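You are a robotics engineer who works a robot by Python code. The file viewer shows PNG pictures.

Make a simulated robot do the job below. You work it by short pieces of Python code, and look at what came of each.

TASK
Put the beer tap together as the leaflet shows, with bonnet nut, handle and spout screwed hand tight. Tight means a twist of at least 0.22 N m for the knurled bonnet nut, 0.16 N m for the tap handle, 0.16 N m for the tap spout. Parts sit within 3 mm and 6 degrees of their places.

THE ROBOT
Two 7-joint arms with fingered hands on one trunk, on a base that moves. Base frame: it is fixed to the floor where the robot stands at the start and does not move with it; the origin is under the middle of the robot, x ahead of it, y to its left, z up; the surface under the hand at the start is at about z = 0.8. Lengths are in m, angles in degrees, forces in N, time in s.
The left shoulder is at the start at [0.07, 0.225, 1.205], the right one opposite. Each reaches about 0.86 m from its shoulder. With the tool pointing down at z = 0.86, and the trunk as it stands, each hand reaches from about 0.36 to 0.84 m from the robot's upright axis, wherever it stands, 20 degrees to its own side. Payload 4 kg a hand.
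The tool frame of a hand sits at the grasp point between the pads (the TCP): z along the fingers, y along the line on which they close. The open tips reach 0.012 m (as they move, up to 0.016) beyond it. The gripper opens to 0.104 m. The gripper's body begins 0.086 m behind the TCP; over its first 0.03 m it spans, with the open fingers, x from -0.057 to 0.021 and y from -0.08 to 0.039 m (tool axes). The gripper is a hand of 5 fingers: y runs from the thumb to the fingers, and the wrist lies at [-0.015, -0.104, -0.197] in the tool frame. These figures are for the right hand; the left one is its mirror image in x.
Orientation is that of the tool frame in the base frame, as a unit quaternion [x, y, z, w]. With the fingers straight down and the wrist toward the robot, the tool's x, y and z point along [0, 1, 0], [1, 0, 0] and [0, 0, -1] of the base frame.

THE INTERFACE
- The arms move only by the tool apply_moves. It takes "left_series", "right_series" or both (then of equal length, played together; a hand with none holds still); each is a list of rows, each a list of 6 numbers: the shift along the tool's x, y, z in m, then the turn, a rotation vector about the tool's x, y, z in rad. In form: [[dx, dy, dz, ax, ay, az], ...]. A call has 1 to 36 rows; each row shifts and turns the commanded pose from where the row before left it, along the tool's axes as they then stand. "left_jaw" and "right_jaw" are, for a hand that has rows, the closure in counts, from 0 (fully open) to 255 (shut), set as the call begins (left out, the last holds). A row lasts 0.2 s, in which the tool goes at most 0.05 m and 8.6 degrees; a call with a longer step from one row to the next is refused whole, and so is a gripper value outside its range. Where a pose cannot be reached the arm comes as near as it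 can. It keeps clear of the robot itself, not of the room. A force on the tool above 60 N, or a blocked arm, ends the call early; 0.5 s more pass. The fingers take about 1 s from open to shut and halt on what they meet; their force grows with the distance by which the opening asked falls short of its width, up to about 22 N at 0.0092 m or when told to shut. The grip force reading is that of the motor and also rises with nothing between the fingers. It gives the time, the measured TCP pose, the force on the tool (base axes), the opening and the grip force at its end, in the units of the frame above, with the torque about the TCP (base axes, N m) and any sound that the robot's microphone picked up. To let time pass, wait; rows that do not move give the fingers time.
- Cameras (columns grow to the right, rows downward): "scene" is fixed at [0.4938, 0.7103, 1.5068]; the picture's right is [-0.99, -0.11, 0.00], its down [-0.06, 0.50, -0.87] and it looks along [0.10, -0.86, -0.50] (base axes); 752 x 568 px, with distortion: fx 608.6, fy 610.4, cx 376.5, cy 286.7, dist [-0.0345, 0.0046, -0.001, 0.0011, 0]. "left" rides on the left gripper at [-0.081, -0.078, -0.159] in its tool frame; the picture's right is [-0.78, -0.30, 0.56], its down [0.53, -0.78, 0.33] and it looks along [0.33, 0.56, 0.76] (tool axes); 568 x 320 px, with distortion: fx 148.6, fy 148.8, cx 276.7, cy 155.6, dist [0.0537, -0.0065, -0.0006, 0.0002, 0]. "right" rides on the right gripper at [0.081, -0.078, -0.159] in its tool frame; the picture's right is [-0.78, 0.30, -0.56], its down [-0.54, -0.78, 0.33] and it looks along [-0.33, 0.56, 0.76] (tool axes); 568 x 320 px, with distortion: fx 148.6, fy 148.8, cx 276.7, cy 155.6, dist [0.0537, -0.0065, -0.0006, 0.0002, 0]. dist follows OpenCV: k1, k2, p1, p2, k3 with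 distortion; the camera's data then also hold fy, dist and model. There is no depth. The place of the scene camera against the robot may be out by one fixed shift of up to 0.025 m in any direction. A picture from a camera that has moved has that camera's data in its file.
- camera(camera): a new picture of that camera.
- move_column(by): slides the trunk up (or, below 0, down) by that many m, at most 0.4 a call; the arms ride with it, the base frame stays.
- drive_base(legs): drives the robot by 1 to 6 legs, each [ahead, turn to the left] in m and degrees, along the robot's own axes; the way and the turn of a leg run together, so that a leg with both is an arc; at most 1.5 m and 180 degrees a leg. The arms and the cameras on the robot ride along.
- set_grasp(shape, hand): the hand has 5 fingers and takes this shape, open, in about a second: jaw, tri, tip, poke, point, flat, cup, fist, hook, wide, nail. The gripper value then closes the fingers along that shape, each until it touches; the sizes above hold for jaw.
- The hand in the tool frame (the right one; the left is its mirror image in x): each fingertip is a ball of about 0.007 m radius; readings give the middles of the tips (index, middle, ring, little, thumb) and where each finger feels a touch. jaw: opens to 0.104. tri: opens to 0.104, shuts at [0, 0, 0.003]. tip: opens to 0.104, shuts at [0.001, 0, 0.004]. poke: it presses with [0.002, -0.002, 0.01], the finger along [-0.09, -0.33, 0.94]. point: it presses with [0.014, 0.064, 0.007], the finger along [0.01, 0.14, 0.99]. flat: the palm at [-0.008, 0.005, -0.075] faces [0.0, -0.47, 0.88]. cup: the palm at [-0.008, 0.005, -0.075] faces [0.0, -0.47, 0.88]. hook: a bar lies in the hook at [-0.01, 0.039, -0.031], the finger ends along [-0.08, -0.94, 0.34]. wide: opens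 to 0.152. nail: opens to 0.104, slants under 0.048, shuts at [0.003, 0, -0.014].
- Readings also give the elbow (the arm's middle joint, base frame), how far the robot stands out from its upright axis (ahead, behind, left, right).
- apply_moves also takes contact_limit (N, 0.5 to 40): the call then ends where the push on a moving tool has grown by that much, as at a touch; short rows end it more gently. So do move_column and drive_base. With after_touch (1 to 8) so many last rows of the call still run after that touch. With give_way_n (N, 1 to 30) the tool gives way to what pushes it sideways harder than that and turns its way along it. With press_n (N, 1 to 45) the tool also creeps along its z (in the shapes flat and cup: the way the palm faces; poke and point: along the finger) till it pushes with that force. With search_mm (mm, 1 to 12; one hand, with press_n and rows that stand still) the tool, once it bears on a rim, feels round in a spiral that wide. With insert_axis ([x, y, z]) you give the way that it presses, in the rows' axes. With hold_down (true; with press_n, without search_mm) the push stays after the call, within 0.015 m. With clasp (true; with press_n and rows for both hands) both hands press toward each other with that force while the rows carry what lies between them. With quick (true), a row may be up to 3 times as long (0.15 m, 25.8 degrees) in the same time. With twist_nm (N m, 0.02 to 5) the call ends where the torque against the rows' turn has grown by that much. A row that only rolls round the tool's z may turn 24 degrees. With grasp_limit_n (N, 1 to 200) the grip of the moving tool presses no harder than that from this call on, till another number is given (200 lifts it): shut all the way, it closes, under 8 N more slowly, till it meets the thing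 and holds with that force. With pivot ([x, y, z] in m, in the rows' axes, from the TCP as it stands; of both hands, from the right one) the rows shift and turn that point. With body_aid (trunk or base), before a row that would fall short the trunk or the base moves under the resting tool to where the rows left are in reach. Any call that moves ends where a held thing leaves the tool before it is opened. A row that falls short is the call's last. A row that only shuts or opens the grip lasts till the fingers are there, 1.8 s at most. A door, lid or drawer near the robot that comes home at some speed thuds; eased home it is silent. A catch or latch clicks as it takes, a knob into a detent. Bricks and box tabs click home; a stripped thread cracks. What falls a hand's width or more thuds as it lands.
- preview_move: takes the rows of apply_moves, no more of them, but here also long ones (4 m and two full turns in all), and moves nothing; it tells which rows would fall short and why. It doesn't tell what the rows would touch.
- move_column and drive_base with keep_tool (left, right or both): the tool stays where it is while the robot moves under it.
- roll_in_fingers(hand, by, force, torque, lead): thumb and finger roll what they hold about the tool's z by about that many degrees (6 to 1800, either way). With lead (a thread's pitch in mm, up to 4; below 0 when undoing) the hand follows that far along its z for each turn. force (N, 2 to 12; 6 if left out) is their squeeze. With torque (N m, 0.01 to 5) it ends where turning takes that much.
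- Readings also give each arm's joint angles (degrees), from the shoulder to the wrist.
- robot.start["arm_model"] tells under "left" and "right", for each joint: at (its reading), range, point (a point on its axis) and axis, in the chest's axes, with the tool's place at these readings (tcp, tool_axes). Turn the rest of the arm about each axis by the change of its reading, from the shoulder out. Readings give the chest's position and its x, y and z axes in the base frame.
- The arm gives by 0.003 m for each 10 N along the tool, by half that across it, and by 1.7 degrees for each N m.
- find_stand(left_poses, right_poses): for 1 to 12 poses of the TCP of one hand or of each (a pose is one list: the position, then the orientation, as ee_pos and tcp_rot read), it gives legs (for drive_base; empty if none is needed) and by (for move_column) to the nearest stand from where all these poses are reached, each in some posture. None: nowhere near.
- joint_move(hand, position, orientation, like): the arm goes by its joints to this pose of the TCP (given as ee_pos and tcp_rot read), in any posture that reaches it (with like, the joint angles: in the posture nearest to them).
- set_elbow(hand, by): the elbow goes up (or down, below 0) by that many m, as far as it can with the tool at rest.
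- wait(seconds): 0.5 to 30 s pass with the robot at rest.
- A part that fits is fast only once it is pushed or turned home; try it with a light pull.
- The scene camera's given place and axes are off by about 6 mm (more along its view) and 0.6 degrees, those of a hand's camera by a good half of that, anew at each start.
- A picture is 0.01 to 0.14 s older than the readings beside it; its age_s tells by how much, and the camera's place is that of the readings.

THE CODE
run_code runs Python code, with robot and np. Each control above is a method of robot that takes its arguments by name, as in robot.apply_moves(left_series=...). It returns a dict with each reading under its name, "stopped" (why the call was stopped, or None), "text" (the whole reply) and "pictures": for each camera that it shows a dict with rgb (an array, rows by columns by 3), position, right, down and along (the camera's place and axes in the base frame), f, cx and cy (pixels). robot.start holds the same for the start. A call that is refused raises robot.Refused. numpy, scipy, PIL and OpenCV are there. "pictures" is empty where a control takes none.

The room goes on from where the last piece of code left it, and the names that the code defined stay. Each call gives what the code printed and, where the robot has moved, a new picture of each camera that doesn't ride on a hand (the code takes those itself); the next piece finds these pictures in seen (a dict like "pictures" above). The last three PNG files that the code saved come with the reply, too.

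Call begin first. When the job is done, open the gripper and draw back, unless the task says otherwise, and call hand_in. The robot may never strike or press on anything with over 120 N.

Request:
begin()

```text
The code runs in /workdir/runs/start0.
clock: 0.0
left_ee_pos: [0.5813, 0.2445, 1.2813]
left_tcp_rot: [0.707, 0.707, 0.0, 0.0]
left_contact_force: [0.4, 0.4, 0.0]
left_moment: [-0.03, -0.02, -0.01]
left_grip_width: 0.1034
left_grip_force: 0.0
left_shape: jaw
left_fingertips: [[-0.0071, 0.0583, 0.0032], [0.0113, 0.0586, 0.0034], [0.0282, 0.06, -0.0005], [0.0431, 0.057, -0.0194], [0.0, -0.0589, 0.002]]
left_joint angles: [93.2, 34.9, -40.2, 87.2, 58.5, -114.0, 33.2]
left_elbow: [0.3473, 0.4018, 1.2387]
right_ee_pos: [0.5442, -0.2218, 1.2535]
right_tcp_rot: [0.707, 0.707, 0.0, 0.0]
right_contact_force: [0.2, 0.1, 0.1]
right_moment: [-0.01, 0.03, 0.0]
right_grip_width: 0.1033
right_grip_force: 0.0
right_shape: jaw
right_fingertips: [[0.0066, 0.0578, 0.0036], [-0.0109, 0.0589, 0.0039], [-0.0278, 0.0591, -0.0004], [-0.0431, 0.0571, -0.0191], [0.0, -0.0599, 0.002]]
right_joint angles: [95.6, 42.3, -50.6, 99.8, -110.7, 109.4, -134.0]
right_elbow: [0.3205, -0.437, 1.2425]
trunk travel left (down, up): [-0.7, 0.24]
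robot x, y, heading: [0.0016, -0.001, 0.1]
stands out: [0.657, 0.27, 0.484, 0.516]
chest position: [-0.0001, -0.0003, 1.2055]
chest axes: [[1.0, 0.0, -0.0002], [0.0, 1.0, 0.0], [0.0002, 0.0, 1.0]]
at 0 s; pictures: scene
```

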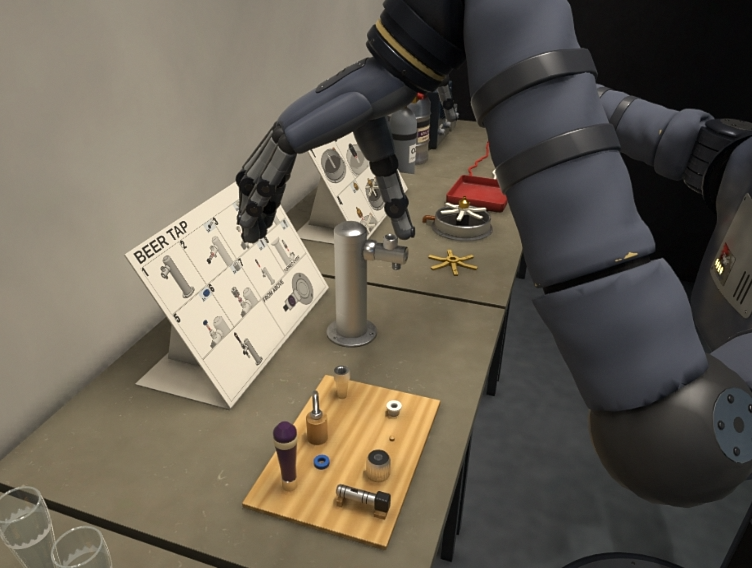

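```python
from PIL import Image
import cv2, json
print(robot.start.keys())
print(robot.start['arm_model'])
for c in ['left','right','scene']:
    r=robot.camera(camera=c)
    p=r['pictures'][c]
    print(c,{k:v for k,v in p.items() if k!='rgb'})
    im=Image.fromarray(p['rgb'])
    im=im.resize((im.width*2,im.height*2),Image.LANCZOS)
    im.save(f'{c}.png')
print(r['text'])
```

```text
dict_keys(['stopped', 'text', 'clock', 'left_ee_pos', 'left_tcp_rot', 'left_contact_force', 'left_moment', 'left_grip_width', 'left_grip_force', 'left_shape', 'left_fingertips', 'left_joint angles', 'left_elbow', 'right_ee_pos', 'right_tcp_rot', 'right_contact_force', 'right_moment', 'right_grip_width', 'right_grip_force', 'right_shape', 'right_fingertips', 'right_joint angles', 'right_elbow', 'trunk travel left (down, up)', 'robot x, y, heading', 'stands out', 'chest position', 'chest axes', 'pictures', 'arm_model'])
{'left': {'at': [93.17, 34.9, -40.17, 87.22, 58.54, -113.99, 33.23], 'range': [[-66.0, 170.0], [-23.0, 147.0], [-147.0, 147.0], [2.0, 144.0], [-164.0, 164.0], [-115.0, 115.0], [-172.0, 172.0]], 'point': [[0.0697, 0.155, 0.0001], [0.0697, 0.225, 0.0001], [0.1508, 0.2816, 0.0046], [0.3465, 0.4032, 0.0308], [0.3988, 0.3655, 0.1088], [0.4758, 0.26, 0.2742], [0.5089, 0.26, 0.2303]], 'axis': [[0.0, -1.0, 0.0], [-0.0555, 0.0, 0.9985], [-0.8188, -0.5722, -0.0455], [0.4724, -0.6266, -0.6198], [-0.3655, 0.5006, -0.7847], [-0.4376, -0.8365, -0.3298], [-0.6019, 0.0001, 0.7985]], 'slides': [False, False, False, False, False, False, False], 'tcp': [0.5803, 0.245, 0.077], 'tool_axes': [[0.0, 1.0, -0.0001], [1.0, 0.0, 0.0001], [0.0001, -0.0001, -1.0]]}, 'right': {'at': [95.6, 42.25, -50.63, 99.81, -110.71, 109.4, -134.01], 'range': [[-66.0, 170.0], [-23.0, 147.0], [-147.0, 147.0], [2.0, 144.0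], [-164.0, 164.0], [-115.0, 115.0], [-172.0, 172.0]], 'point': [[0.0697, -0.155, 0.0001], [0.0697, -0.225, 0.0001], [0.1427, -0.2916, 0.0072], [0.3219, -0.4355, 0.0376], [0.3701, -0.3794, 0.1068], [0.4382, -0.2364, 0.2459], [0.4713, -0.2364, 0.202]], 'axis': [[0.0, -1.0, 0.0], [0.0978, 0.0, -0.9952], [0.7366, -0.6724, 0.0724], [-0.5001, -0.4695, 0.7277], [0.3231, 0.6785, 0.6598], [-0.5746, 0.6946, -0.4329], [0.6019, 0.0003, -0.7986]], 'slides': [False, False, False, False, False, False, False], 'tcp': [0.5426, -0.2214, 0.0487], 'tool_axes': [[-0.0004, 1.0, 0.0], [1.0, 0.0004, 0.0001], [0.0001, 0.0, -1.0]]}}
left {'position': array([0.5015, 0.1623, 1.4416]), 'right': array([-0.2966, -0.7761, -0.5566]), 'down': array([-0.7768,  0.5351, -0.332 ]), 'along': array([ 0.5555,  0.3339, -0.7615]), 'f': 148.6, 'cx': 276.7, 'cy': 155.6, 'fy': 148.8, 'dist': array([ 0.0537, -0.0065, -0.0006,  0.0002,  0.    ]), 'model': 'radial', 'age_s': 0.017}
right {'position': array([ 0.4638, -0.1403,  1.4114]), 'right': array([ 0.297 , -0.7754,  0.5573]), 'down': array([-0.7764, -0.5357, -0.3318]), 'along': array([ 0.5559, -0.3342, -0.7612]), 'f': 148.6, 'cx': 276.7, 'cy': 155.6, 'fy': 148.8, 'dist': array([ 0.0537, -0.0065, -0.0006,  0.0002,  0.    ]), 'model': 'radial', 'age_s': 0.045}
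scene {'position': array([0.4938, 0.7103, 1.5068]), 'right': array([-0.9937, -0.1117,  0.    ]), 'down': array([-0.056 ,  0.4979, -0.8655]), 'along': array([ 0.0967, -0.86  , -0.501 ]), 'f': 608.6, 'cx': 376.5, 'cy': 286.7, 'fy': 610.4, 'dist': array([-0.0345,  0.0046, -0.001 ,  0.0011,  0.    ]), 'model': 'radial', 'age_s': 0.017}
taken
at 0 s; pictures: left.png, right.png, scene.png
```

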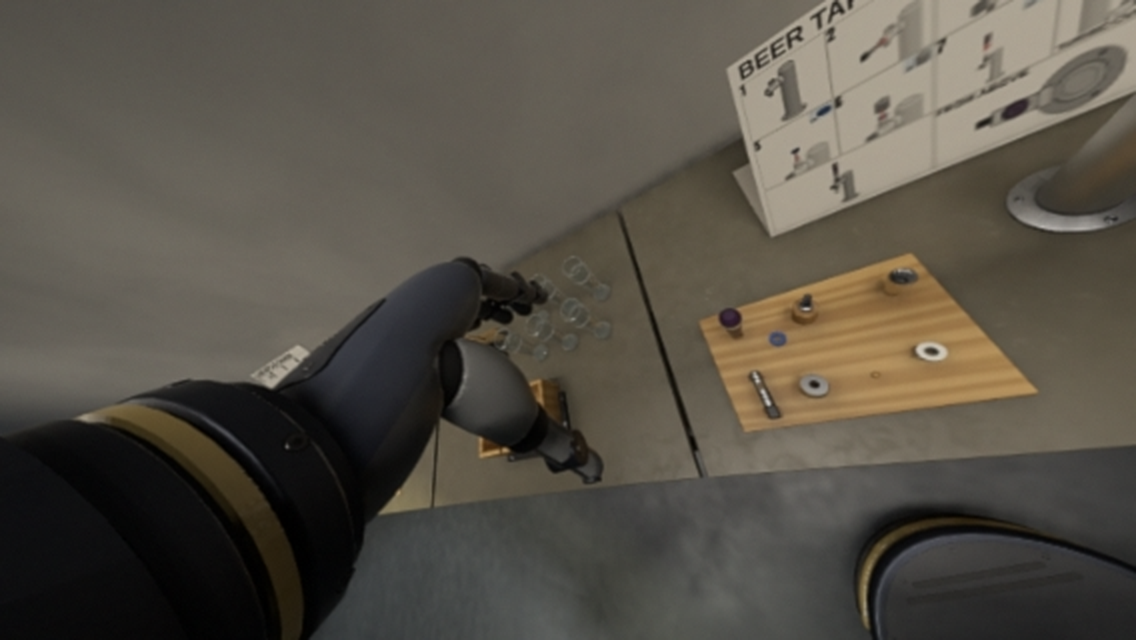

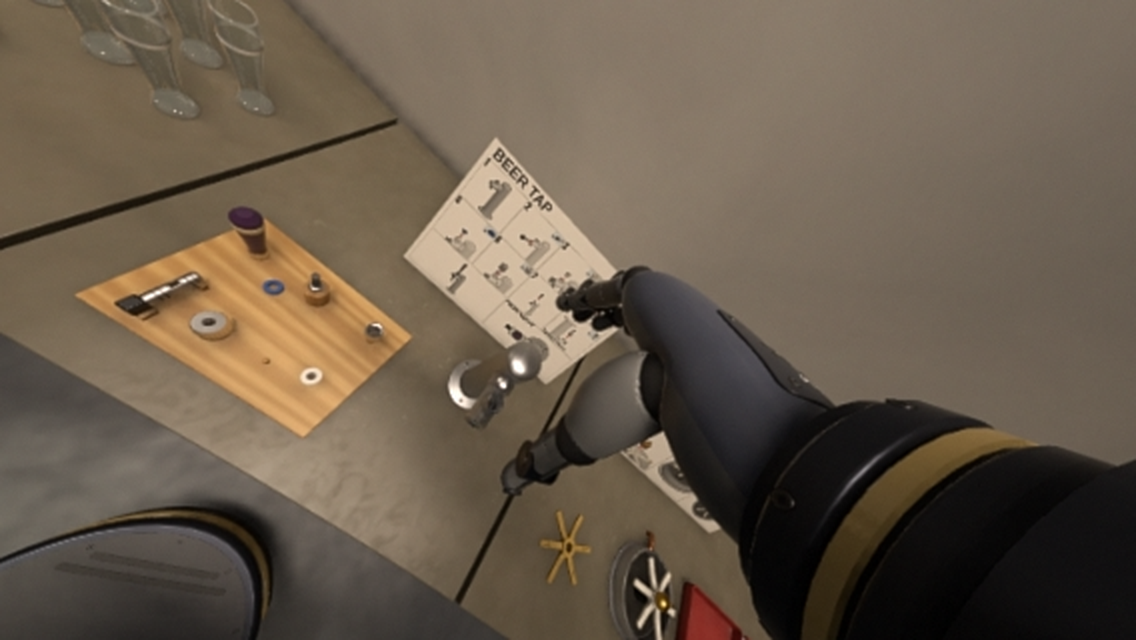

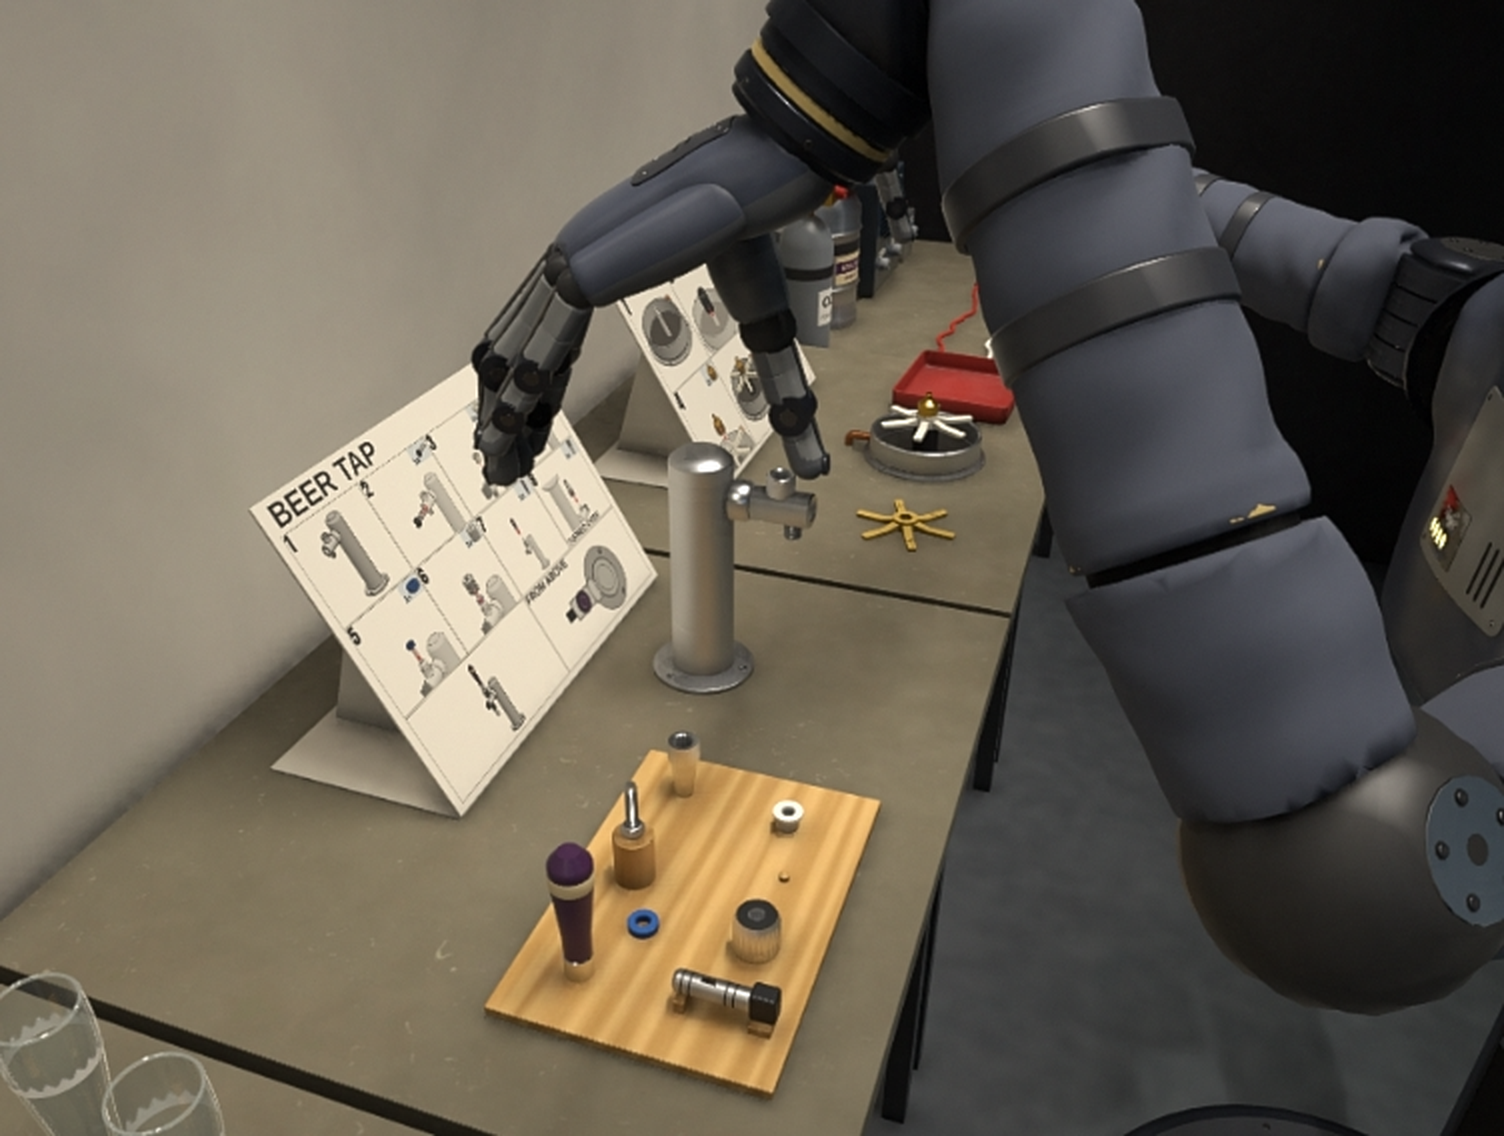

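```python
from scipy.spatial.transform import Rotation as Rot
np.set_printoptions(precision=4,suppress=True,linewidth=160)
def cam(c):
    r=robot.camera(camera=c); return r['pictures'][c]
def Kd(p):
    return np.array([[p['f'],0,p['cx']],[0,p.get('fy',p['f']),p['cy']],[0,0,1.]]), np.array(p['dist'],float)
def ray(p,u,v):
    K,d=Kd(p)
    x=cv2.undistortPointsIter(np.array([[[u,v]]],float),K,d,None,None,(cv2.TERM_CRITERIA_COUNT|cv2.TERM_CRITERIA_EPS,100,1e-9))[0,0]
    w=x[0]*np.array(p['right'])+x[1]*np.array(p['down'])+np.array(p['along'])
    return np.array(p['position']),w/np.linalg.norm(w)
def onz(p,u,v,z):
    o,w=ray(p,u,v); return o+w*(z-o[2])/w[2]
def proj(p,X):
    X=np.atleast_2d(X)-p['position']
    c=np.stack([X@p['right'],X@p['down'],X@p['along']],1)
    K,d=Kd(p)
    x=c[:,0]/c[:,2];y=c[:,1]/c[:,2];r2=x*x+y*y
    k=1+d[0]*r2+d[1]*r2**2+d[4]*r2**3
    xx=x*k+2*d[2]*x*y+d[3]*(r2+2*x*x); yy=y*k+d[2]*(r2+2*y*y)+2*d[3]*x*y
    return np.stack([K[0,0]*xx+K[0,2],K[1,1]*yy+K[1,2]],1)
def tri(obs):
    A=np.zeros((3,3));b=np.zeros(3);R=[]
    for p,u,v in obs:
        o,w=ray(p,u,v);M=np.eye(3)-np.outer(w,w);A+=M;b+=M@o;R.append((o,M))
    X=np.linalg.solve(A,b)
    return X,np.array([np.linalg.norm(M@(X-o)) for o,M in R])
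L0=cam('left');R0=cam('right');S0=cam('scene')
def h(p,u,v,s=2): return (p,(u+.5)/s-.5,(v+.5)/s-.5)
pts={'board_c1':[h(L0,699,321),h(R0,263,214),h(S0,486,1010)],
'board_c2':[h(L0,745,431),h(R0,76,294),h(S0,773,1090)],
'board_c3':[h(L0,1037,391),h(R0,303,436),h(S0,880,800)],
'board_c4':[h(L0,912,254),h(R0,411,337),h(S0,651,751)],
'leaf_tl':[h(L0,727,70),h(R0,497,138),h(S0,250,510)],
'leaf_bl':[h(L0,772,236),h(R0,404,257),h(S0,461,815)],
'leaf_br':[h(R0,546,383),h(S0,657,575)],
'white':[h(L0,931,351),h(R0,311,376),h(S0,787,811)],
'blue':[h(L0,778,339),h(R0,273,287),h(S0,643,921)],
'nut':[h(L0,814,384),h(R0,209,322),h(S0,757,914)],
'spout':[h(L0,902,275),h(R0,374,329),h(S0,683,740)],
'handle':[h(L0,730,317),h(R0,245,216),h(S0,570,855)],
'towertop':[h(R0,524,358),h(S0,701,455)],
'towerbase':[h(L0,1075,197),h(S0,703,665)],
}
for k,v in pts.items(): print(k,*tri(v))
```

```text
board_c1 [0.74   0.1478 0.8061] [0.0012 0.0079 0.0091]
board_c2 [0.5334 0.1884 0.8047] [0.0039 0.0089 0.0067]
board_c3 [ 0.4709 -0.1023  0.8135] [0.0045 0.0066 0.0056]
board_c4 [ 0.673  -0.1455  0.8119] [0.003  0.01   0.0116]
leaf_tl [ 0.968  -0.0787  1.065 ] [0.0043 0.0118 0.0161]
leaf_bl [ 0.8189 -0.0472  0.8048] [0.0015 0.0129 0.0133]
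leaf_br [ 0.7247 -0.4486  0.8191] [0.0091 0.0091]
white [ 0.5449 -0.0613  0.8285] [0.0041 0.0089 0.0085]
blue [0.6417 0.061  0.8148] [0.0033 0.0106 0.0106]
nut [0.5564 0.0687 0.8414] [0.0043 0.0093 0.0078]
spout [ 0.6362 -0.0919  0.87  ] [0.0032 0.009  0.0087]
handle [0.6786 0.1067 0.9185] [0.0036 0.011  0.0114]
towertop [ 0.6457 -0.2864  1.043 ] [0.0091 0.0091]
towerbase [ 0.6504 -0.2806  0.8206] [0.0056 0.0056]
at 0 s; pictures: none, as the robot has not moved
```

```python
from scipy.optimize import least_squares
AM=robot.start['arm_model']
ST={'r':robot.start}
def upd(r):
    if 'left_ee_pos' in r: ST['r']=r
    return r
def pose(hd,r=None):
    r=r or ST['r']; return np.array(r[hd+'_ee_pos'],float),Rot.from_quat(r[hd+'_tcp_rot']).as_matrix()
def joints(hd,r=None):
    r=r or ST['r']; return np.array(r[hd+'_joint angles'],float)
def chest(r=None):
    r=r or ST['r']; return np.array(r['chest position'],float),np.array(r['chest axes'],float).T
def rod(a,t):
    K=np.array([[0,-a[2],a[1]],[a[2],0,-a[0]],[-a[1],a[0],0]]);return np.eye(3)+np.sin(t)*K+(1-np.cos(t))*K@K
for hd in AM:
    m=AM[hd]; m['_a']=np.array(m['axis'])/np.linalg.norm(m['axis'],axis=1)[:,None]; m['_p']=np.array(m['point']); m['_T']=Rot.from_matrix(np.array(m['tool_axes']).T).as_matrix()
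def fk(hd,q,ch=None,full=False):
    m=AM[hd]; cp,cR=ch or chest(); R=cR.copy(); t=cp.copy(); P=[];A=[]
    for i in range(7):
        P.append(R@m['_p'][i]+t);A.append(R@m['_a'][i])
        Ri=rod(m['_a'][i],np.radians(q[i]-m['at'][i])); ti=m['_p'][i]-Ri@m['_p'][i]
        t=R@ti+t; R=R@Ri
    p=R@np.array(m['tcp'])+t; Rt=R@m['_T']
    return (p,Rt,np.array(P),np.array(A)) if full else (p,Rt)
def ik(hd,p,R,q0,ch=None,margin=3,it=80):
    rg=np.array(AM[hd]['range']); lo=rg[:,0]+margin; hi=rg[:,1]-margin
    q=np.clip(np.array(q0,float),lo,hi)
    for k in range(it):
        pp,RR,P,A=fk(hd,q,ch,True)
        e=np.r_[p-pp,0.3*Rot.from_matrix(R@RR.T).as_rotvec()]
        if np.linalg.norm(e)<2e-4: break
        J=np.vstack([np.cross(A,pp-P).T,0.3*A.T])
        w=np.ones(7)
        for _ in range(3):
            Jw=J*w; dq=np.degrees(Jw.T@np.linalg.solve(Jw@Jw.T+1e-4*np.eye(6),e))*w
            bad=((q<=lo+1e-6)&(dq<0))|((q>=hi-1e-6)&(dq>0))
            if not bad.any(): break
            w[bad]=0
        s=np.abs(dq).max()
        if s>15: dq*=15/s
        q=np.clip(q+dq,lo,hi)
    return q,np.linalg.norm(e)
def mkrows(p0,R0_,p1,R1,step=0.04,ang=7.5,n=None):
    rv=Rot.from_matrix(R0_.T@R1).as_rotvec()
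    if n is None: n=int(max(1,np.ceil(np.linalg.norm(p1-p0)/step),np.ceil(np.degrees(np.linalg.norm(rv))/ang)))
    rows=[];R=R0_.copy();dR=Rot.from_rotvec(rv/n).as_matrix()
    for i in range(n):
        rows.append([float(x) for x in np.r_[R.T@(p1-p0)/n,rv/n]]);R=R@dR
    return rows
def brief(hd,r=None):
    r=r or ST['r']
    print(hd,'t',r['clock'],'pos',np.array(r[hd+'_ee_pos']),'F',r[hd+'_contact_force'],'M',r[hd+'_moment'],'w',r[hd+'_grip_width'],'gf',r[hd+'_grip_force'],'q',r[hd+'_joint angles'],'stop',r['stopped'])
def am(hd,rows,jaw=None,**kw):
    a={hd+'_series':rows}
    if jaw is not None: a[hd+'_jaw']=int(jaw)
    return upd(robot.apply_moves(**a,**kw))
def goto(hd,p,R=None,step=0.04,ang=7.5,jaw=None,quiet=False,**kw):
    p0,R0_=pose(hd); p=np.array(p,float)
    if R is None: R=R0_
    rows=mkrows(p0,R0_,p,R,step,ang)
    for i in range(0,len(rows),36):
        r=am(hd,rows[i:i+36],jaw,**kw)
        if r['stopped']: break
    p1,R1=pose(hd)
    if not quiet:
        brief(hd); print('   err mm',(p1-p)*1000,'deg',round(np.degrees(Rot.from_matrix(R.T@R1).magnitude()),2))
    return r
def prev(hd,p,R):
    p0,R0_=pose(hd); rows=mkrows(p0,R0_,np.array(p,float),R,0.05,8)
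    if len(rows)>36: rows=mkrows(p0,R0_,np.array(p,float),R,n=36)
    return robot.preview_move(**{hd+'_series':rows})['text']
for hd in ['left','right']:
    p,R,P,A=fk(hd,joints(hd),full=True); print(p,pose(hd)[0],P)
print('table edge',onz(R0,0/2,333/2,0.8),onz(R0,460/2,603/2,0.8),onz(L0,700/2,477/2,0.8),onz(L0,1135/2,447/2,0.8))
print('base',onz(L0,930/2,515/2,0.3),onz(R0,200/2,510/2,0.3))
# camera extrinsics in tool frame
CE={}
for hd,p in [('left',L0),('right',R0)]:
    t,R=pose(hd); CE[hd]=(R.T@(p['position']-t),R.T@np.stack([p['right'],p['down'],p['along']],1)); print(CE[hd])
```

```text
[0.5803 0.2449 1.2825] [0.5813 0.2445 1.2813] [[0.0696 0.1547 1.2056]
 [0.0696 0.2247 1.2056]
 [0.1507 0.2813 1.2101]
 [0.3464 0.4029 1.2364]
 [0.3987 0.3652 1.3143]
 [0.4758 0.2597 1.4797]
 [0.5089 0.2597 1.4358]]
[ 0.5425 -0.2221  1.2543] [ 0.5442 -0.2218  1.2535] [[ 0.0696 -0.1553  1.2056]
 [ 0.0696 -0.2253  1.2056]
 [ 0.1425 -0.292   1.2127]
 [ 0.3216 -0.436   1.243 ]
 [ 0.3699 -0.38    1.3123]
 [ 0.4381 -0.2372  1.4514]
 [ 0.4712 -0.2372  1.4075]]
table edge [0.4638 0.1932 0.8   ] [ 0.3344 -0.4379  0.8   ] [0.4967 0.2958 0.8   ] [ 0.4025 -0.1159  0.8   ]
base [ 0.2986 -0.0053  0.3   ] [ 0.2817 -0.0051  0.3   ]
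(array([-0.0822, -0.0798, -0.1603]), array([[-0.7761,  0.5351,  0.3339],
       [-0.2966, -0.7768,  0.5555],
       [ 0.5566,  0.332 ,  0.7615]]))
(array([ 0.0815, -0.0804, -0.1579]), array([[-0.7754, -0.5357, -0.3342],
       [ 0.297 , -0.7764,  0.5559],
       [-0.5573,  0.3318,  0.7612]]))
at 0 s; pictures: none, as the robot has not moved
```

```python
LBL=np.array([0.819,-0.047,0.805]);LTL=np.array([0.968,-0.079,1.065]);LBR=np.array([0.725,-0.449,0.805])
lu=(LBR-LBL);LW=np.linalg.norm(lu);lu/=LW; lv=LTL-LBL; lv-=lu*(lv@lu);LH=np.linalg.norm(lv);lv/=LH; ln=np.cross(lu,lv); print(ln,LW,LH)
TW=np.array([0.648,-0.284])
def campose(hd,p,R):
    t,C=CE[hd]; W=R@C; b=dict(L0); b.update(position=p+R@t,right=W[:,0],down=W[:,1],along=W[:,2]); return b
HS=np.array([[0,-0.06,0.002,0.012],[0,-0.05,-0.04,0.018],[0,-0.04,-0.08,0.025],[0.006,0.059,0.003,0.012],[-0.028,0.06,0,0.012],[-0.043,0.057,-0.019,0.012],
 [0.006,0.06,-0.04,0.016],[-0.04,0.055,-0.045,0.016],[0.0,0.025,-0.085,0.025],[-0.035,0.02,-0.085,0.025],[-0.015,-0.03,-0.12,0.045],[-0.015,-0.07,-0.155,0.05],[-0.015,-0.104,-0.197,0.06],[0.081,-0.078,-0.159,0.025]])
def spheres(hd,p,R,q=None,ch=None):
    H=HS.copy()
    if hd=='left': H[:,0]*=-1
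    S=np.c_[H[:,:3]@R.T+p,H[:,3]]
    if q is not None:
        _,_,P,_=fk(hd,q,ch,True)
        ex=[np.r_[P[5]+(P[3]-P[5])*t,0.06] for t in np.linspace(0,1,6)]+[np.r_[P[3]+(P[1]-P[3])*t,0.065] for t in np.linspace(0,0.7,4)]
        S=np.vstack([S,ex])
    return S
def segd(X,a,b):
    a=np.array(a);b=np.array(b);t=np.clip((X-a)@(b-a)/((b-a)@(b-a)),0,1);return np.linalg.norm(X-a-t[:,None]*(b-a),axis=1)
OBS={'tower':([*TW,0.8],[*TW,1.025],0.03),'tap':([*TW,1.0],[0.56,-0.265,1.0],0.03),'handle':([0.679,0.107,0.8],[0.679,0.107,0.91],0.018)}
def clear(S,det=False):
    X=S[:,:3];r=S[:,3];d={}
    D=X-LBL;c=LBL+np.clip(D@lu,0,LW)[:,None]*lu+np.clip(D@lv,0,LH)[:,None]*lv
    d['leaf']=(np.linalg.norm(X-c,axis=1)-r).min()
    d['table']=(X[:,2]-0.812-r).min()
    for k,(a,b,rr) in OBS.items(): d[k]=(segd(X,a,b)-rr-r).min()
    return d if det else min(d.values())
def occl(hd,c,S,X):
    # min clearance of the sight line from own hand spheres (camera sphere left out)
    SS=np.delete(S,13,0)
    return min((segd(SS[:,:3],c['position'],x)-SS[:,3]).min() for x in X)
def viewscore(hd,p,R,X,e1,e2,mar=8):
    c=campose(hd,p,R)
    if ((X-c['position'])@c['along']).min()<0.03: return -1,c
    Z=(X-c['position']);
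    if (Z@c['along']/np.linalg.norm(Z,axis=1)).min()<0.4: return -1,c
    u=proj(c,X)
    if u[:,0].min()<mar or u[:,0].max()>568-mar or u[:,1].min()<mar or u[:,1].max()>320-mar: return -1,c
    a=proj(c,X+0.001*e1)-u;b=proj(c,X+0.001*e2)-u
    s=[np.linalg.svd(np.stack([a[i],b[i]]))[1][1] for i in range(len(X))]
    return 0.5*min(s)+0.5*np.mean(s),c
def leafview(hd,u0,u1,v0,v1,N=6000,minc=0.035,seed=0):
    rng=np.random.default_rng(seed)
    X=np.array([LBL+a*lu+b*lv for a in (u0,u1) for b in (v0,v1)]+[LBL+(u0+u1)/2*lu+(v0+v1)/2*lv])
    best=(0,None);q0=joints(hd);Rn=np.array([[0,1,0],[1,0,0],[0,0,-1.]])
    for i in range(N):
        if best[1] is None or i<N//3:
            R=Rot.from_euler('zyz',[rng.uniform(-70,70),-rng.uniform(10,100),rng.uniform(-50,50)],degrees=True).as_matrix()@Rn
            cp=X[-1]+ln*rng.uniform(0.1,0.3)+rng.normal(0,0.06,3); p=cp-R@CE[hd][0]
        else:
            s=rng.choice([0.3,1]);R=Rot.from_rotvec(rng.normal(0,0.1*s,3)).as_matrix()@best[2]; p=best[1]+best[2]@CE[hd][0]+rng.normal(0,0.012*s,3)-R@CE[hd][0]
        sc,c=viewscore(hd,p,R,X,lu,lv)
        if sc<=best[0]: continue
        S=spheres(hd,p,R)
        if clear(S)<minc or occl(hd,c,S,X)<0.003: continue
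        if min(segd(np.linspace(c['position'],x,10),*OBS['tower'][:2]).min() for x in X)<0.03: continue
        q,e=ik(hd,p,R,q0,margin=6,it=40)
        if e>1e-3 or clear(spheres(hd,p,R,q))<minc: continue
        best=(sc,p,R,q)
    return best
import time;t0=time.time()
V1=leafview('right',0.0,0.21,0.09,0.28);print(V1,time.time()-t0)
V2=leafview('right',0.2,0.41,0.09,0.28);print(V2)
```

```text
[-0.8401  0.1964  0.5056] 0.41284379612633154 0.30135916818903
(np.float64(0.6537357203689155), array([ 0.8541, -0.2664,  1.0779]), array([[ 0.2238,  0.7176,  0.6595],
       [ 0.9431, -0.3302,  0.0392],
       [ 0.2459,  0.6132, -0.7506]]), array([ 105.8414,   22.7199, -137.9259,   58.2066, -158.    ,   30.9365,  -49.7514])) 2.431999444961548
(np.float64(0.8165654396777516), array([ 0.7883, -0.5133,  0.9556]), array([[ 0.2887,  0.7436,  0.6031],
       [ 0.7965, -0.5361,  0.2797],
       [ 0.5313,  0.3996, -0.747 ]]), array([  60.4977,   44.6523,  -51.9742,   38.8465,  -96.6693,   15.5448, -165.2134]))
at 0 s; pictures: none, as the robot has not moved
```

```python
def leafview(hd,u0,u1,v0,v1,N=6000,minc=0.03,seed=0,ch=None):
    rng=np.random.default_rng(seed)
    X=np.array([LBL+a*lu+b*lv for a in (u0,u1) for b in (v0,v1)]+[LBL+(u0+u1)/2*lu+(v0+v1)/2*lv])
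    best=(0,None);q0=joints(hd);Rn=np.array([[0,1,0],[1,0,0],[0,0,-1.]])
    for i in range(N):
        if best[1] is None or i<N//2:
            R=Rot.from_euler('zyz',[rng.uniform(-70,70),-rng.uniform(10,120),rng.uniform(-60,60)],degrees=True).as_matrix()@Rn
            cp=X[-1]+ln*rng.uniform(0.08,0.25)+rng.normal(0,0.05,3); p=cp-R@CE[hd][0]
        else:
            s=rng.choice([0.15,0.4,1]);R=Rot.from_rotvec(rng.normal(0,0.1*s,3)).as_matrix()@best[2]; p=best[1]+best[2]@CE[hd][0]+rng.normal(0,0.012*s,3)-R@CE[hd][0]
        S=spheres(hd,p,R)
        if clear(S)<minc: continue
        sc,c=viewscore(hd,p,R,X,lu,lv)
        if sc<=best[0]: continue
        if occl(hd,c,S,X)<0.0: continue
        if min(segd(np.linspace(c['position'],x,10),*OBS['tower'][:2]).min() for x in X)<0.03: continue
        q,e=ik(hd,p,R,q0 if best[1] is None else best[3],ch,margin=6,it=40)
        if e>1e-3 or clear(spheres(hd,p,R,q,ch))<minc: continue
        best=(sc,p,R,q)
    return best
for ch in [None,(np.array([0.1,0,1.2055]),np.eye(3))]:
  for hd,u0 in [('right',0.105),('left',0.105),('right',0.205),('right',0.305)]:
    V=leafview(hd,u0,u0+0.1,0.10,0.27,N=10000,ch=ch)
    print(hd,u0,round(V[0],2),V[1],*( (V[2][:,2],V[2][:,1],V[3].round()) if V[1] is not None else ()))
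print(onz(S0,985/2,785/2,0),onz(S0,895/2,1120/2,0))
```

```text
right 0.105 0.84 [ 0.8873 -0.2883  1.1029] [ 0.5946 -0.5943 -0.5414] [0.7716 0.6111 0.1766] [ 103.   12. -141.   35. -112.   17. -166.]
left 0.105 0.91 [ 0.8289 -0.0462  0.9391] [ 0.6456 -0.1729 -0.7438] [0.7294 0.4282 0.5335] [ 72. -17. -90.  16.  -4. -40. 120.]
right 0.205 0.86 [ 0.8884 -0.3249  1.0884] [ 0.6864 -0.3248 -0.6506] [0.6745 0.6188 0.4027] [ 100.   20. -140.   31. -158.   -6. -110.]
right 0.305 1.06 [ 0.7839 -0.5352  0.9461] [ 0.5851 -0.1256 -0.8012] [ 0.5331 -0.6849  0.4967] [  93.   38. -141.   48. -158.   29.  -38.]
right 0.105 0.91 [ 0.9161 -0.3003  1.0899] [ 0.4848 -0.5893 -0.6463] [0.804  0.5912 0.064 ] [ 114.   23. -141.   61. -114.   26. -162.]
left 0.105 0.97 [ 0.8501 -0.0658  0.9714] [ 0.6584 -0.0741 -0.749 ] [0.6929 0.4482 0.5647] [ 67.  -6. -79.  55. -12. -72. 109.]
right 0.205 0.84 [ 0.8949 -0.3756  1.0952] [ 0.5089 -0.2942 -0.809 ] [0.8216 0.4463 0.3546] [ 117.   38. -141.   64. -102.   11. -161.]
right 0.305 1.62 [ 0.8786 -0.5149  0.9018] [ 0.5729  0.3591 -0.7368] [ 0.8002 -0.4396  0.408 ] [  70.   37. -109.   13. -154.  -26.  -65.]
[ 0.2561 -1.1282  0.    ] [ 0.4174 -0.385   0.    ]
at 0 s; pictures: none, as the robot has not moved
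```

```python
def pathcheck(hd,p1,R1,n=20,start=None,ch=None):
    p0,R0_=pose(hd) if start is None else start[:2]; q=joints(hd) if start is None else start[2]
    rv=Rot.from_matrix(R0_.T@R1).as_rotvec();m={};emax=0
    for t in np.linspace(0,1,n+1)[1:]:
        p=p0+(np.array(p1)-p0)*t;R=R0_@Rot.from_rotvec(rv*t).as_matrix()
        q,e=ik(hd,p,R,q,ch,margin=1);emax=max(e,emax)
        for k,v in clear(spheres(hd,p,R,q,ch),True).items(): m[k]=round(float(min(m.get(k,9),v)),3)
    return m,round(emax,4),q.round()
print(pathcheck('right',V1[1],V1[2])); print(prev('right',V1[1],V1[2]))
```

```text
({'leaf': 0.036, 'table': 0.216, 'tower': 0.047, 'tap': 0.071, 'handle': 0.338}, np.float64(0.0001), array([  92.,   30., -104.,   58., -163.,   36.,  -76.]))
every row is in reach
right fingertips at the last pose, as now bent (base frame): [[0.898, -0.279, 1.113], [0.895, -0.295, 1.108], [0.889, -0.312, 1.107], [0.871, -0.326, 1.117], [0.812, -0.246, 1.04]]
at 0 s; pictures: scene
```

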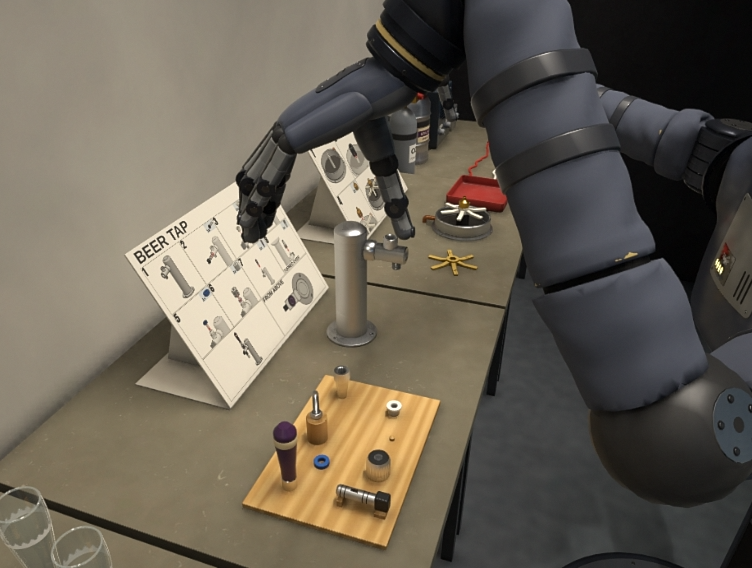

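```python
def save(p,name,s=2,box=None):
    im=Image.fromarray(p['rgb'])
    if box: im=im.crop(box)
    im.resize((int(im.width*s),int(im.height*s)),Image.BICUBIC).save(name)
def rect(p,o,e1,e2,w,hh,ppm):
    a,b=np.meshgrid(np.arange(int(w*ppm))/ppm,np.arange(int(hh*ppm))/ppm)
    X=o+a.reshape(-1,1)*e1+b.reshape(-1,1)*e2
    u=proj(p,X).astype(np.float32)
    Z=X-p['position']; u[(Z@p['along'])/np.linalg.norm(Z,axis=1)<0.35]=-10
    return cv2.remap(p['rgb'],u[:,0].reshape(a.shape),u[:,1].reshape(a.shape),cv2.INTER_CUBIC)
def leafrect(p,name,u0=-0.01,u1=0.43,v0=-0.01,v1=0.31,ppm=3200):
    Image.fromarray(rect(p,LBL+u0*lu+v1*lv,lu,-lv,u1-u0,v1-v0,ppm)).save(name)
goto('right',V1[1]+np.array([0,0,0.03])-np.array([0.08,0,0]),V1[2],contact_limit=None) if False else None
goto('right',V1[1]+np.array([-0.1,0,0.05]),V1[2])
goto('right',V1[1],V1[2],step=0.025)
R1=cam('right');save(R1,'a.png');leafrect(R1,'b.png')
```

```text
right t 2.4 pos [ 0.7537 -0.2665  1.1288] F [-0.3, 0.5, -0.3] M [-0.01, 0.0, -0.04] w 0.1037 gf 0.0 q [85.1, 47.2, -83.0, 91.5, -164.8, 56.1, -89.0] stop None
   err mm [-0.3577 -0.1379  0.9329] deg 0.38
right t 3.9 pos [ 0.8515 -0.2651  1.0773] F [-0.4, -0.2, -0.5] M [0.0, 0.01, 0.0] w 0.1037 gf 0.0 q [88.9, 30.9, -99.1, 58.7, -164.8, 36.9, -78.5] stop None
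   err mm [-2.5577  1.2621 -0.5671] deg 0.49
at 4 s; pictures: scene, a.png, b.png
```

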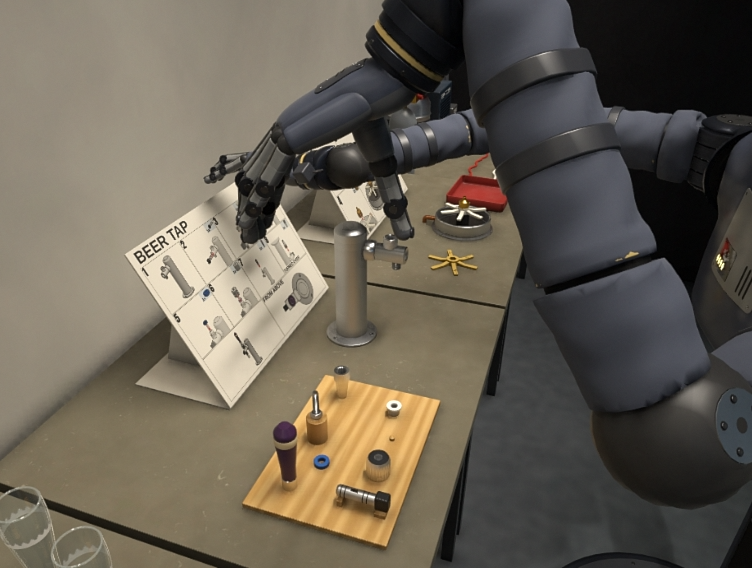

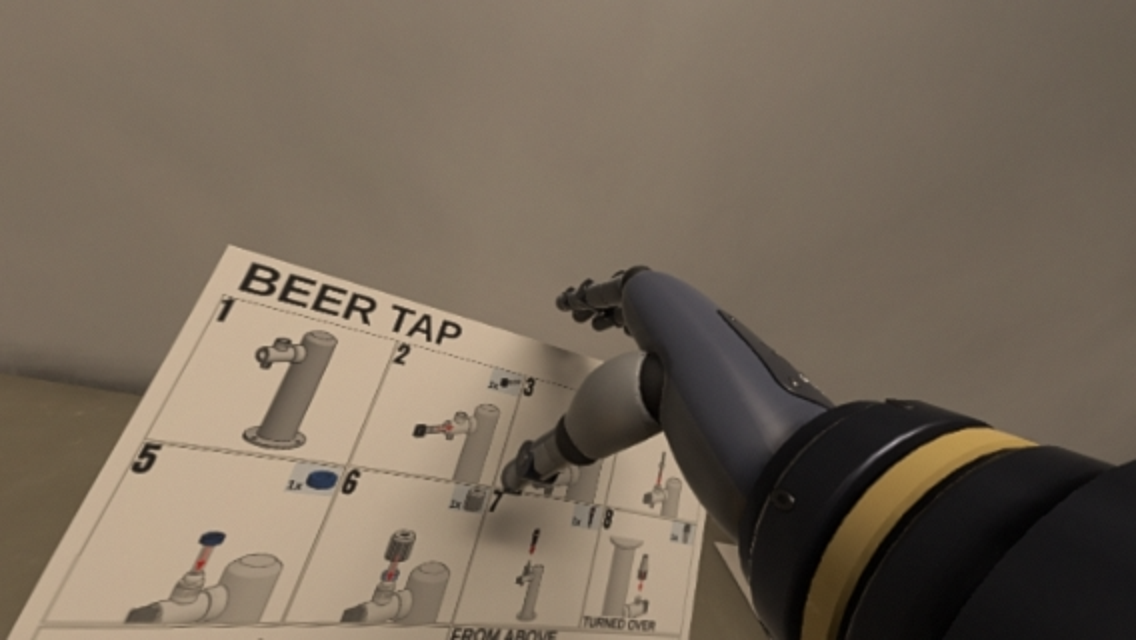

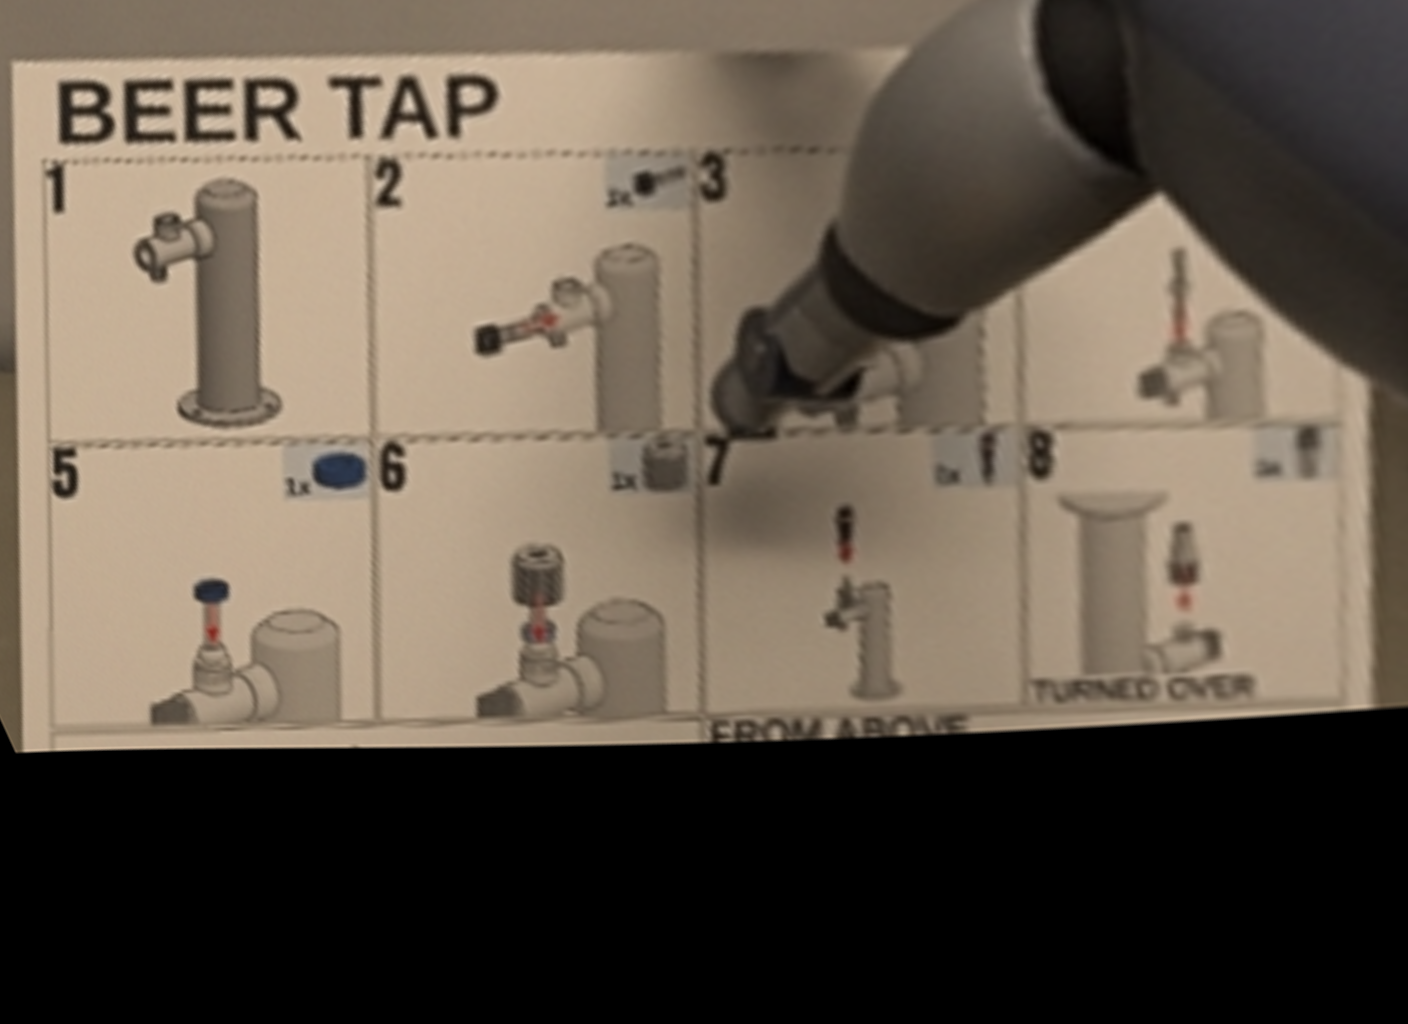

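```python
p,R=pose('right')
p2=p+lu*0.15+ln*0.0
print(pathcheck('right',p2,R)); print(prev('right',p2,R))
goto('right',p2,R,step=0.025)
R2=cam('right');save(R2,'a.png');leafrect(R2,'b.png',0.09,0.43,0.05,0.31,4000)
```

```text
({'leaf': 0.036, 'table': 0.215, 'tower': 0.044, 'tap': 0.069, 'handle': 0.343}, np.float64(0.0027), array([  78.,   48.,  -78.,   62., -159.,   27., -101.]))
every row is in reach
right fingertips at the last pose, as now bent (base frame): [[0.863, -0.425, 1.112], [0.86, -0.441, 1.107], [0.854, -0.458, 1.106], [0.837, -0.472, 1.115], [0.777, -0.392, 1.039]]
right t 5.5 pos [ 0.8174 -0.4115  1.0757] F [-1.0, -0.2, 0.1] M [-0.01, 0.02, -0.02] w 0.1037 gf 0.1 q [89.3, 47.6, -99.6, 62.1, -163.1, 23.9, -82.8] stop None
   err mm [ 0.0534 -0.3399 -1.6   ] deg 0.16
at 5 s; pictures: scene, a.png, b.png
```

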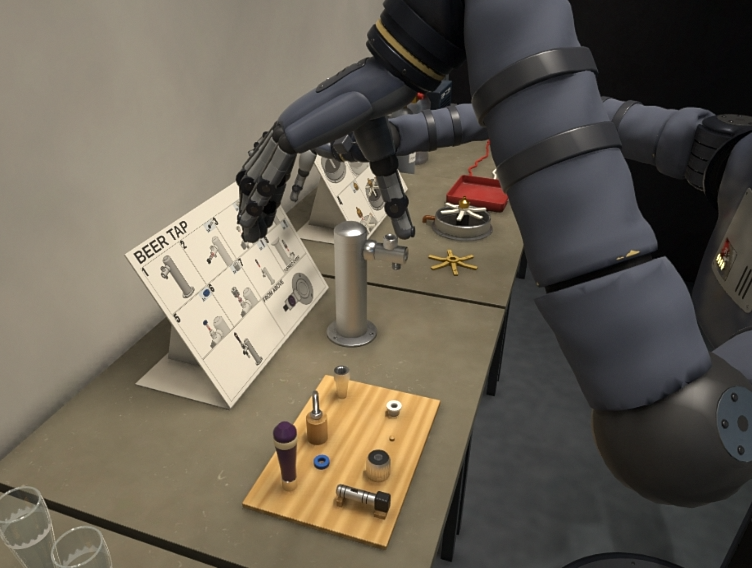

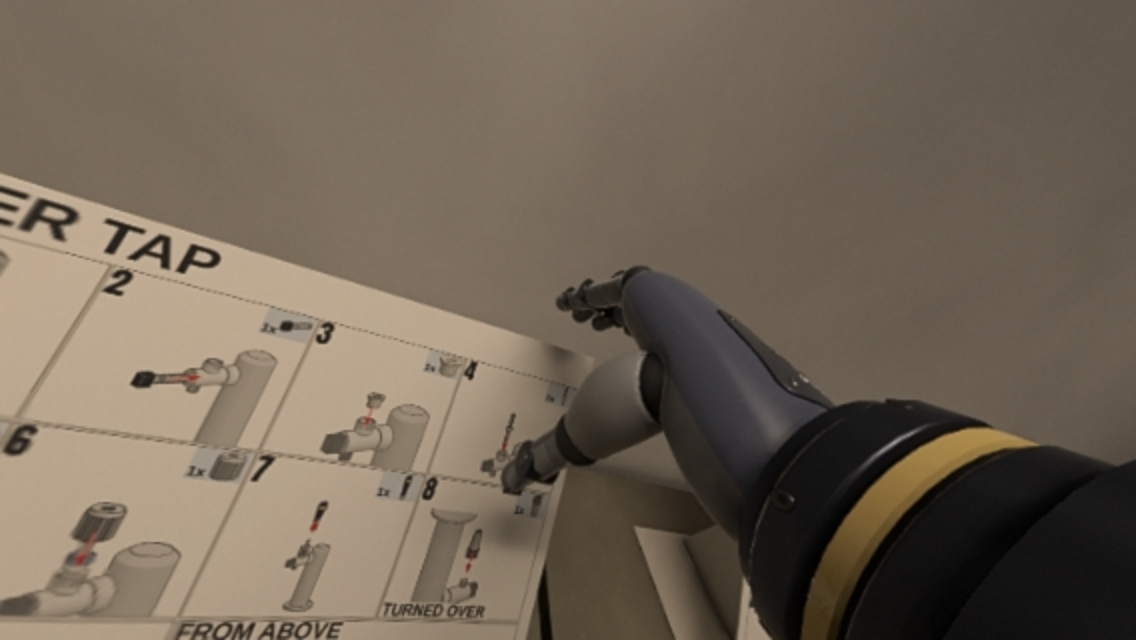

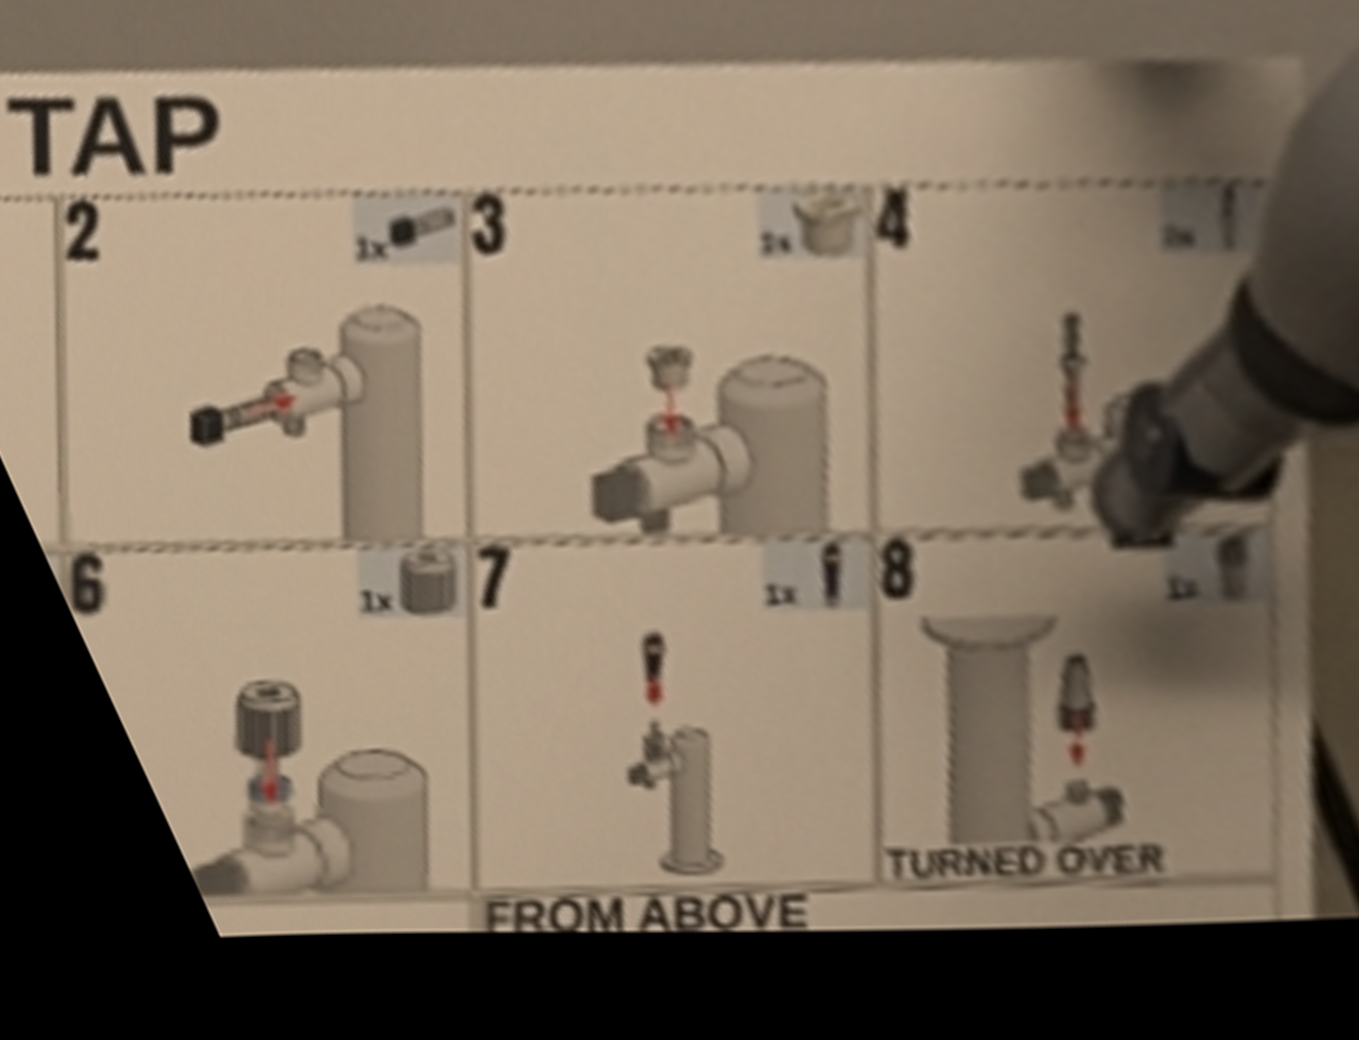

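```python
p,R=pose('right')
p2=p+lu*0.10
print(pathcheck('right',p2,R)); print(prev('right',p2,R))
goto('right',p2,R,step=0.025)
R3=cam('right');leafrect(R3,'a.png',0.19,0.43,0.05,0.31,4500)
p,R=pose('right')
Rt=Rot.from_rotvec(-lu*np.radians(22)).as_matrix()@R
cp=R3['position']+np.array([0,0,-0.02])+lu*0.03+ln*0.01;p3=cp-Rt@CE['right'][0]
print(p3,Rt[:,2],pathcheck('right',p3,Rt)); print(prev('right',p3,Rt))
```

```text
({'leaf': 0.035, 'table': 0.214, 'tower': 0.093, 'tap': 0.111, 'handle': 0.457}, np.float64(0.0001), array([  92.,   54., -106.,   55., -156.,   10.,  -87.]))
every row is in reach
right fingertips at the last pose, as now bent (base frame): [[0.84, -0.523, 1.112], [0.837, -0.539, 1.107], [0.831, -0.555, 1.106], [0.814, -0.569, 1.115], [0.754, -0.489, 1.04]]
right t 7.0 pos [ 0.7959 -0.5092  1.0758] F [0.0, -0.3, 0.7] M [0.02, -0.02, -0.03] w 0.1037 gf 0.1 q [91.3, 53.8, -102.9, 55.1, -149.2, 10.9, -96.3] stop None
   err mm [ 1.2689 -0.3266  0.1   ] deg 0.28
[ 0.7382 -0.5264  1.0099] [ 0.3428  0.1166 -0.9322] ({'leaf': 0.054, 'table': 0.167, 'tower': 0.138, 'tap': 0.157, 'handle': 0.539}, np.float64(0.0002), array([ 105.,   53., -132.,   55.,  -74.,   18., -152.]))
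every row is in reach
right fingertips at the last pose, as now bent (base frame): [[0.791, -0.542, 1.026], [0.787, -0.558, 1.021], [0.78, -0.574, 1.021], [0.767, -0.589, 1.035], [0.685, -0.504, 0.993]]
at 7 s; pictures: scene, a.png
```

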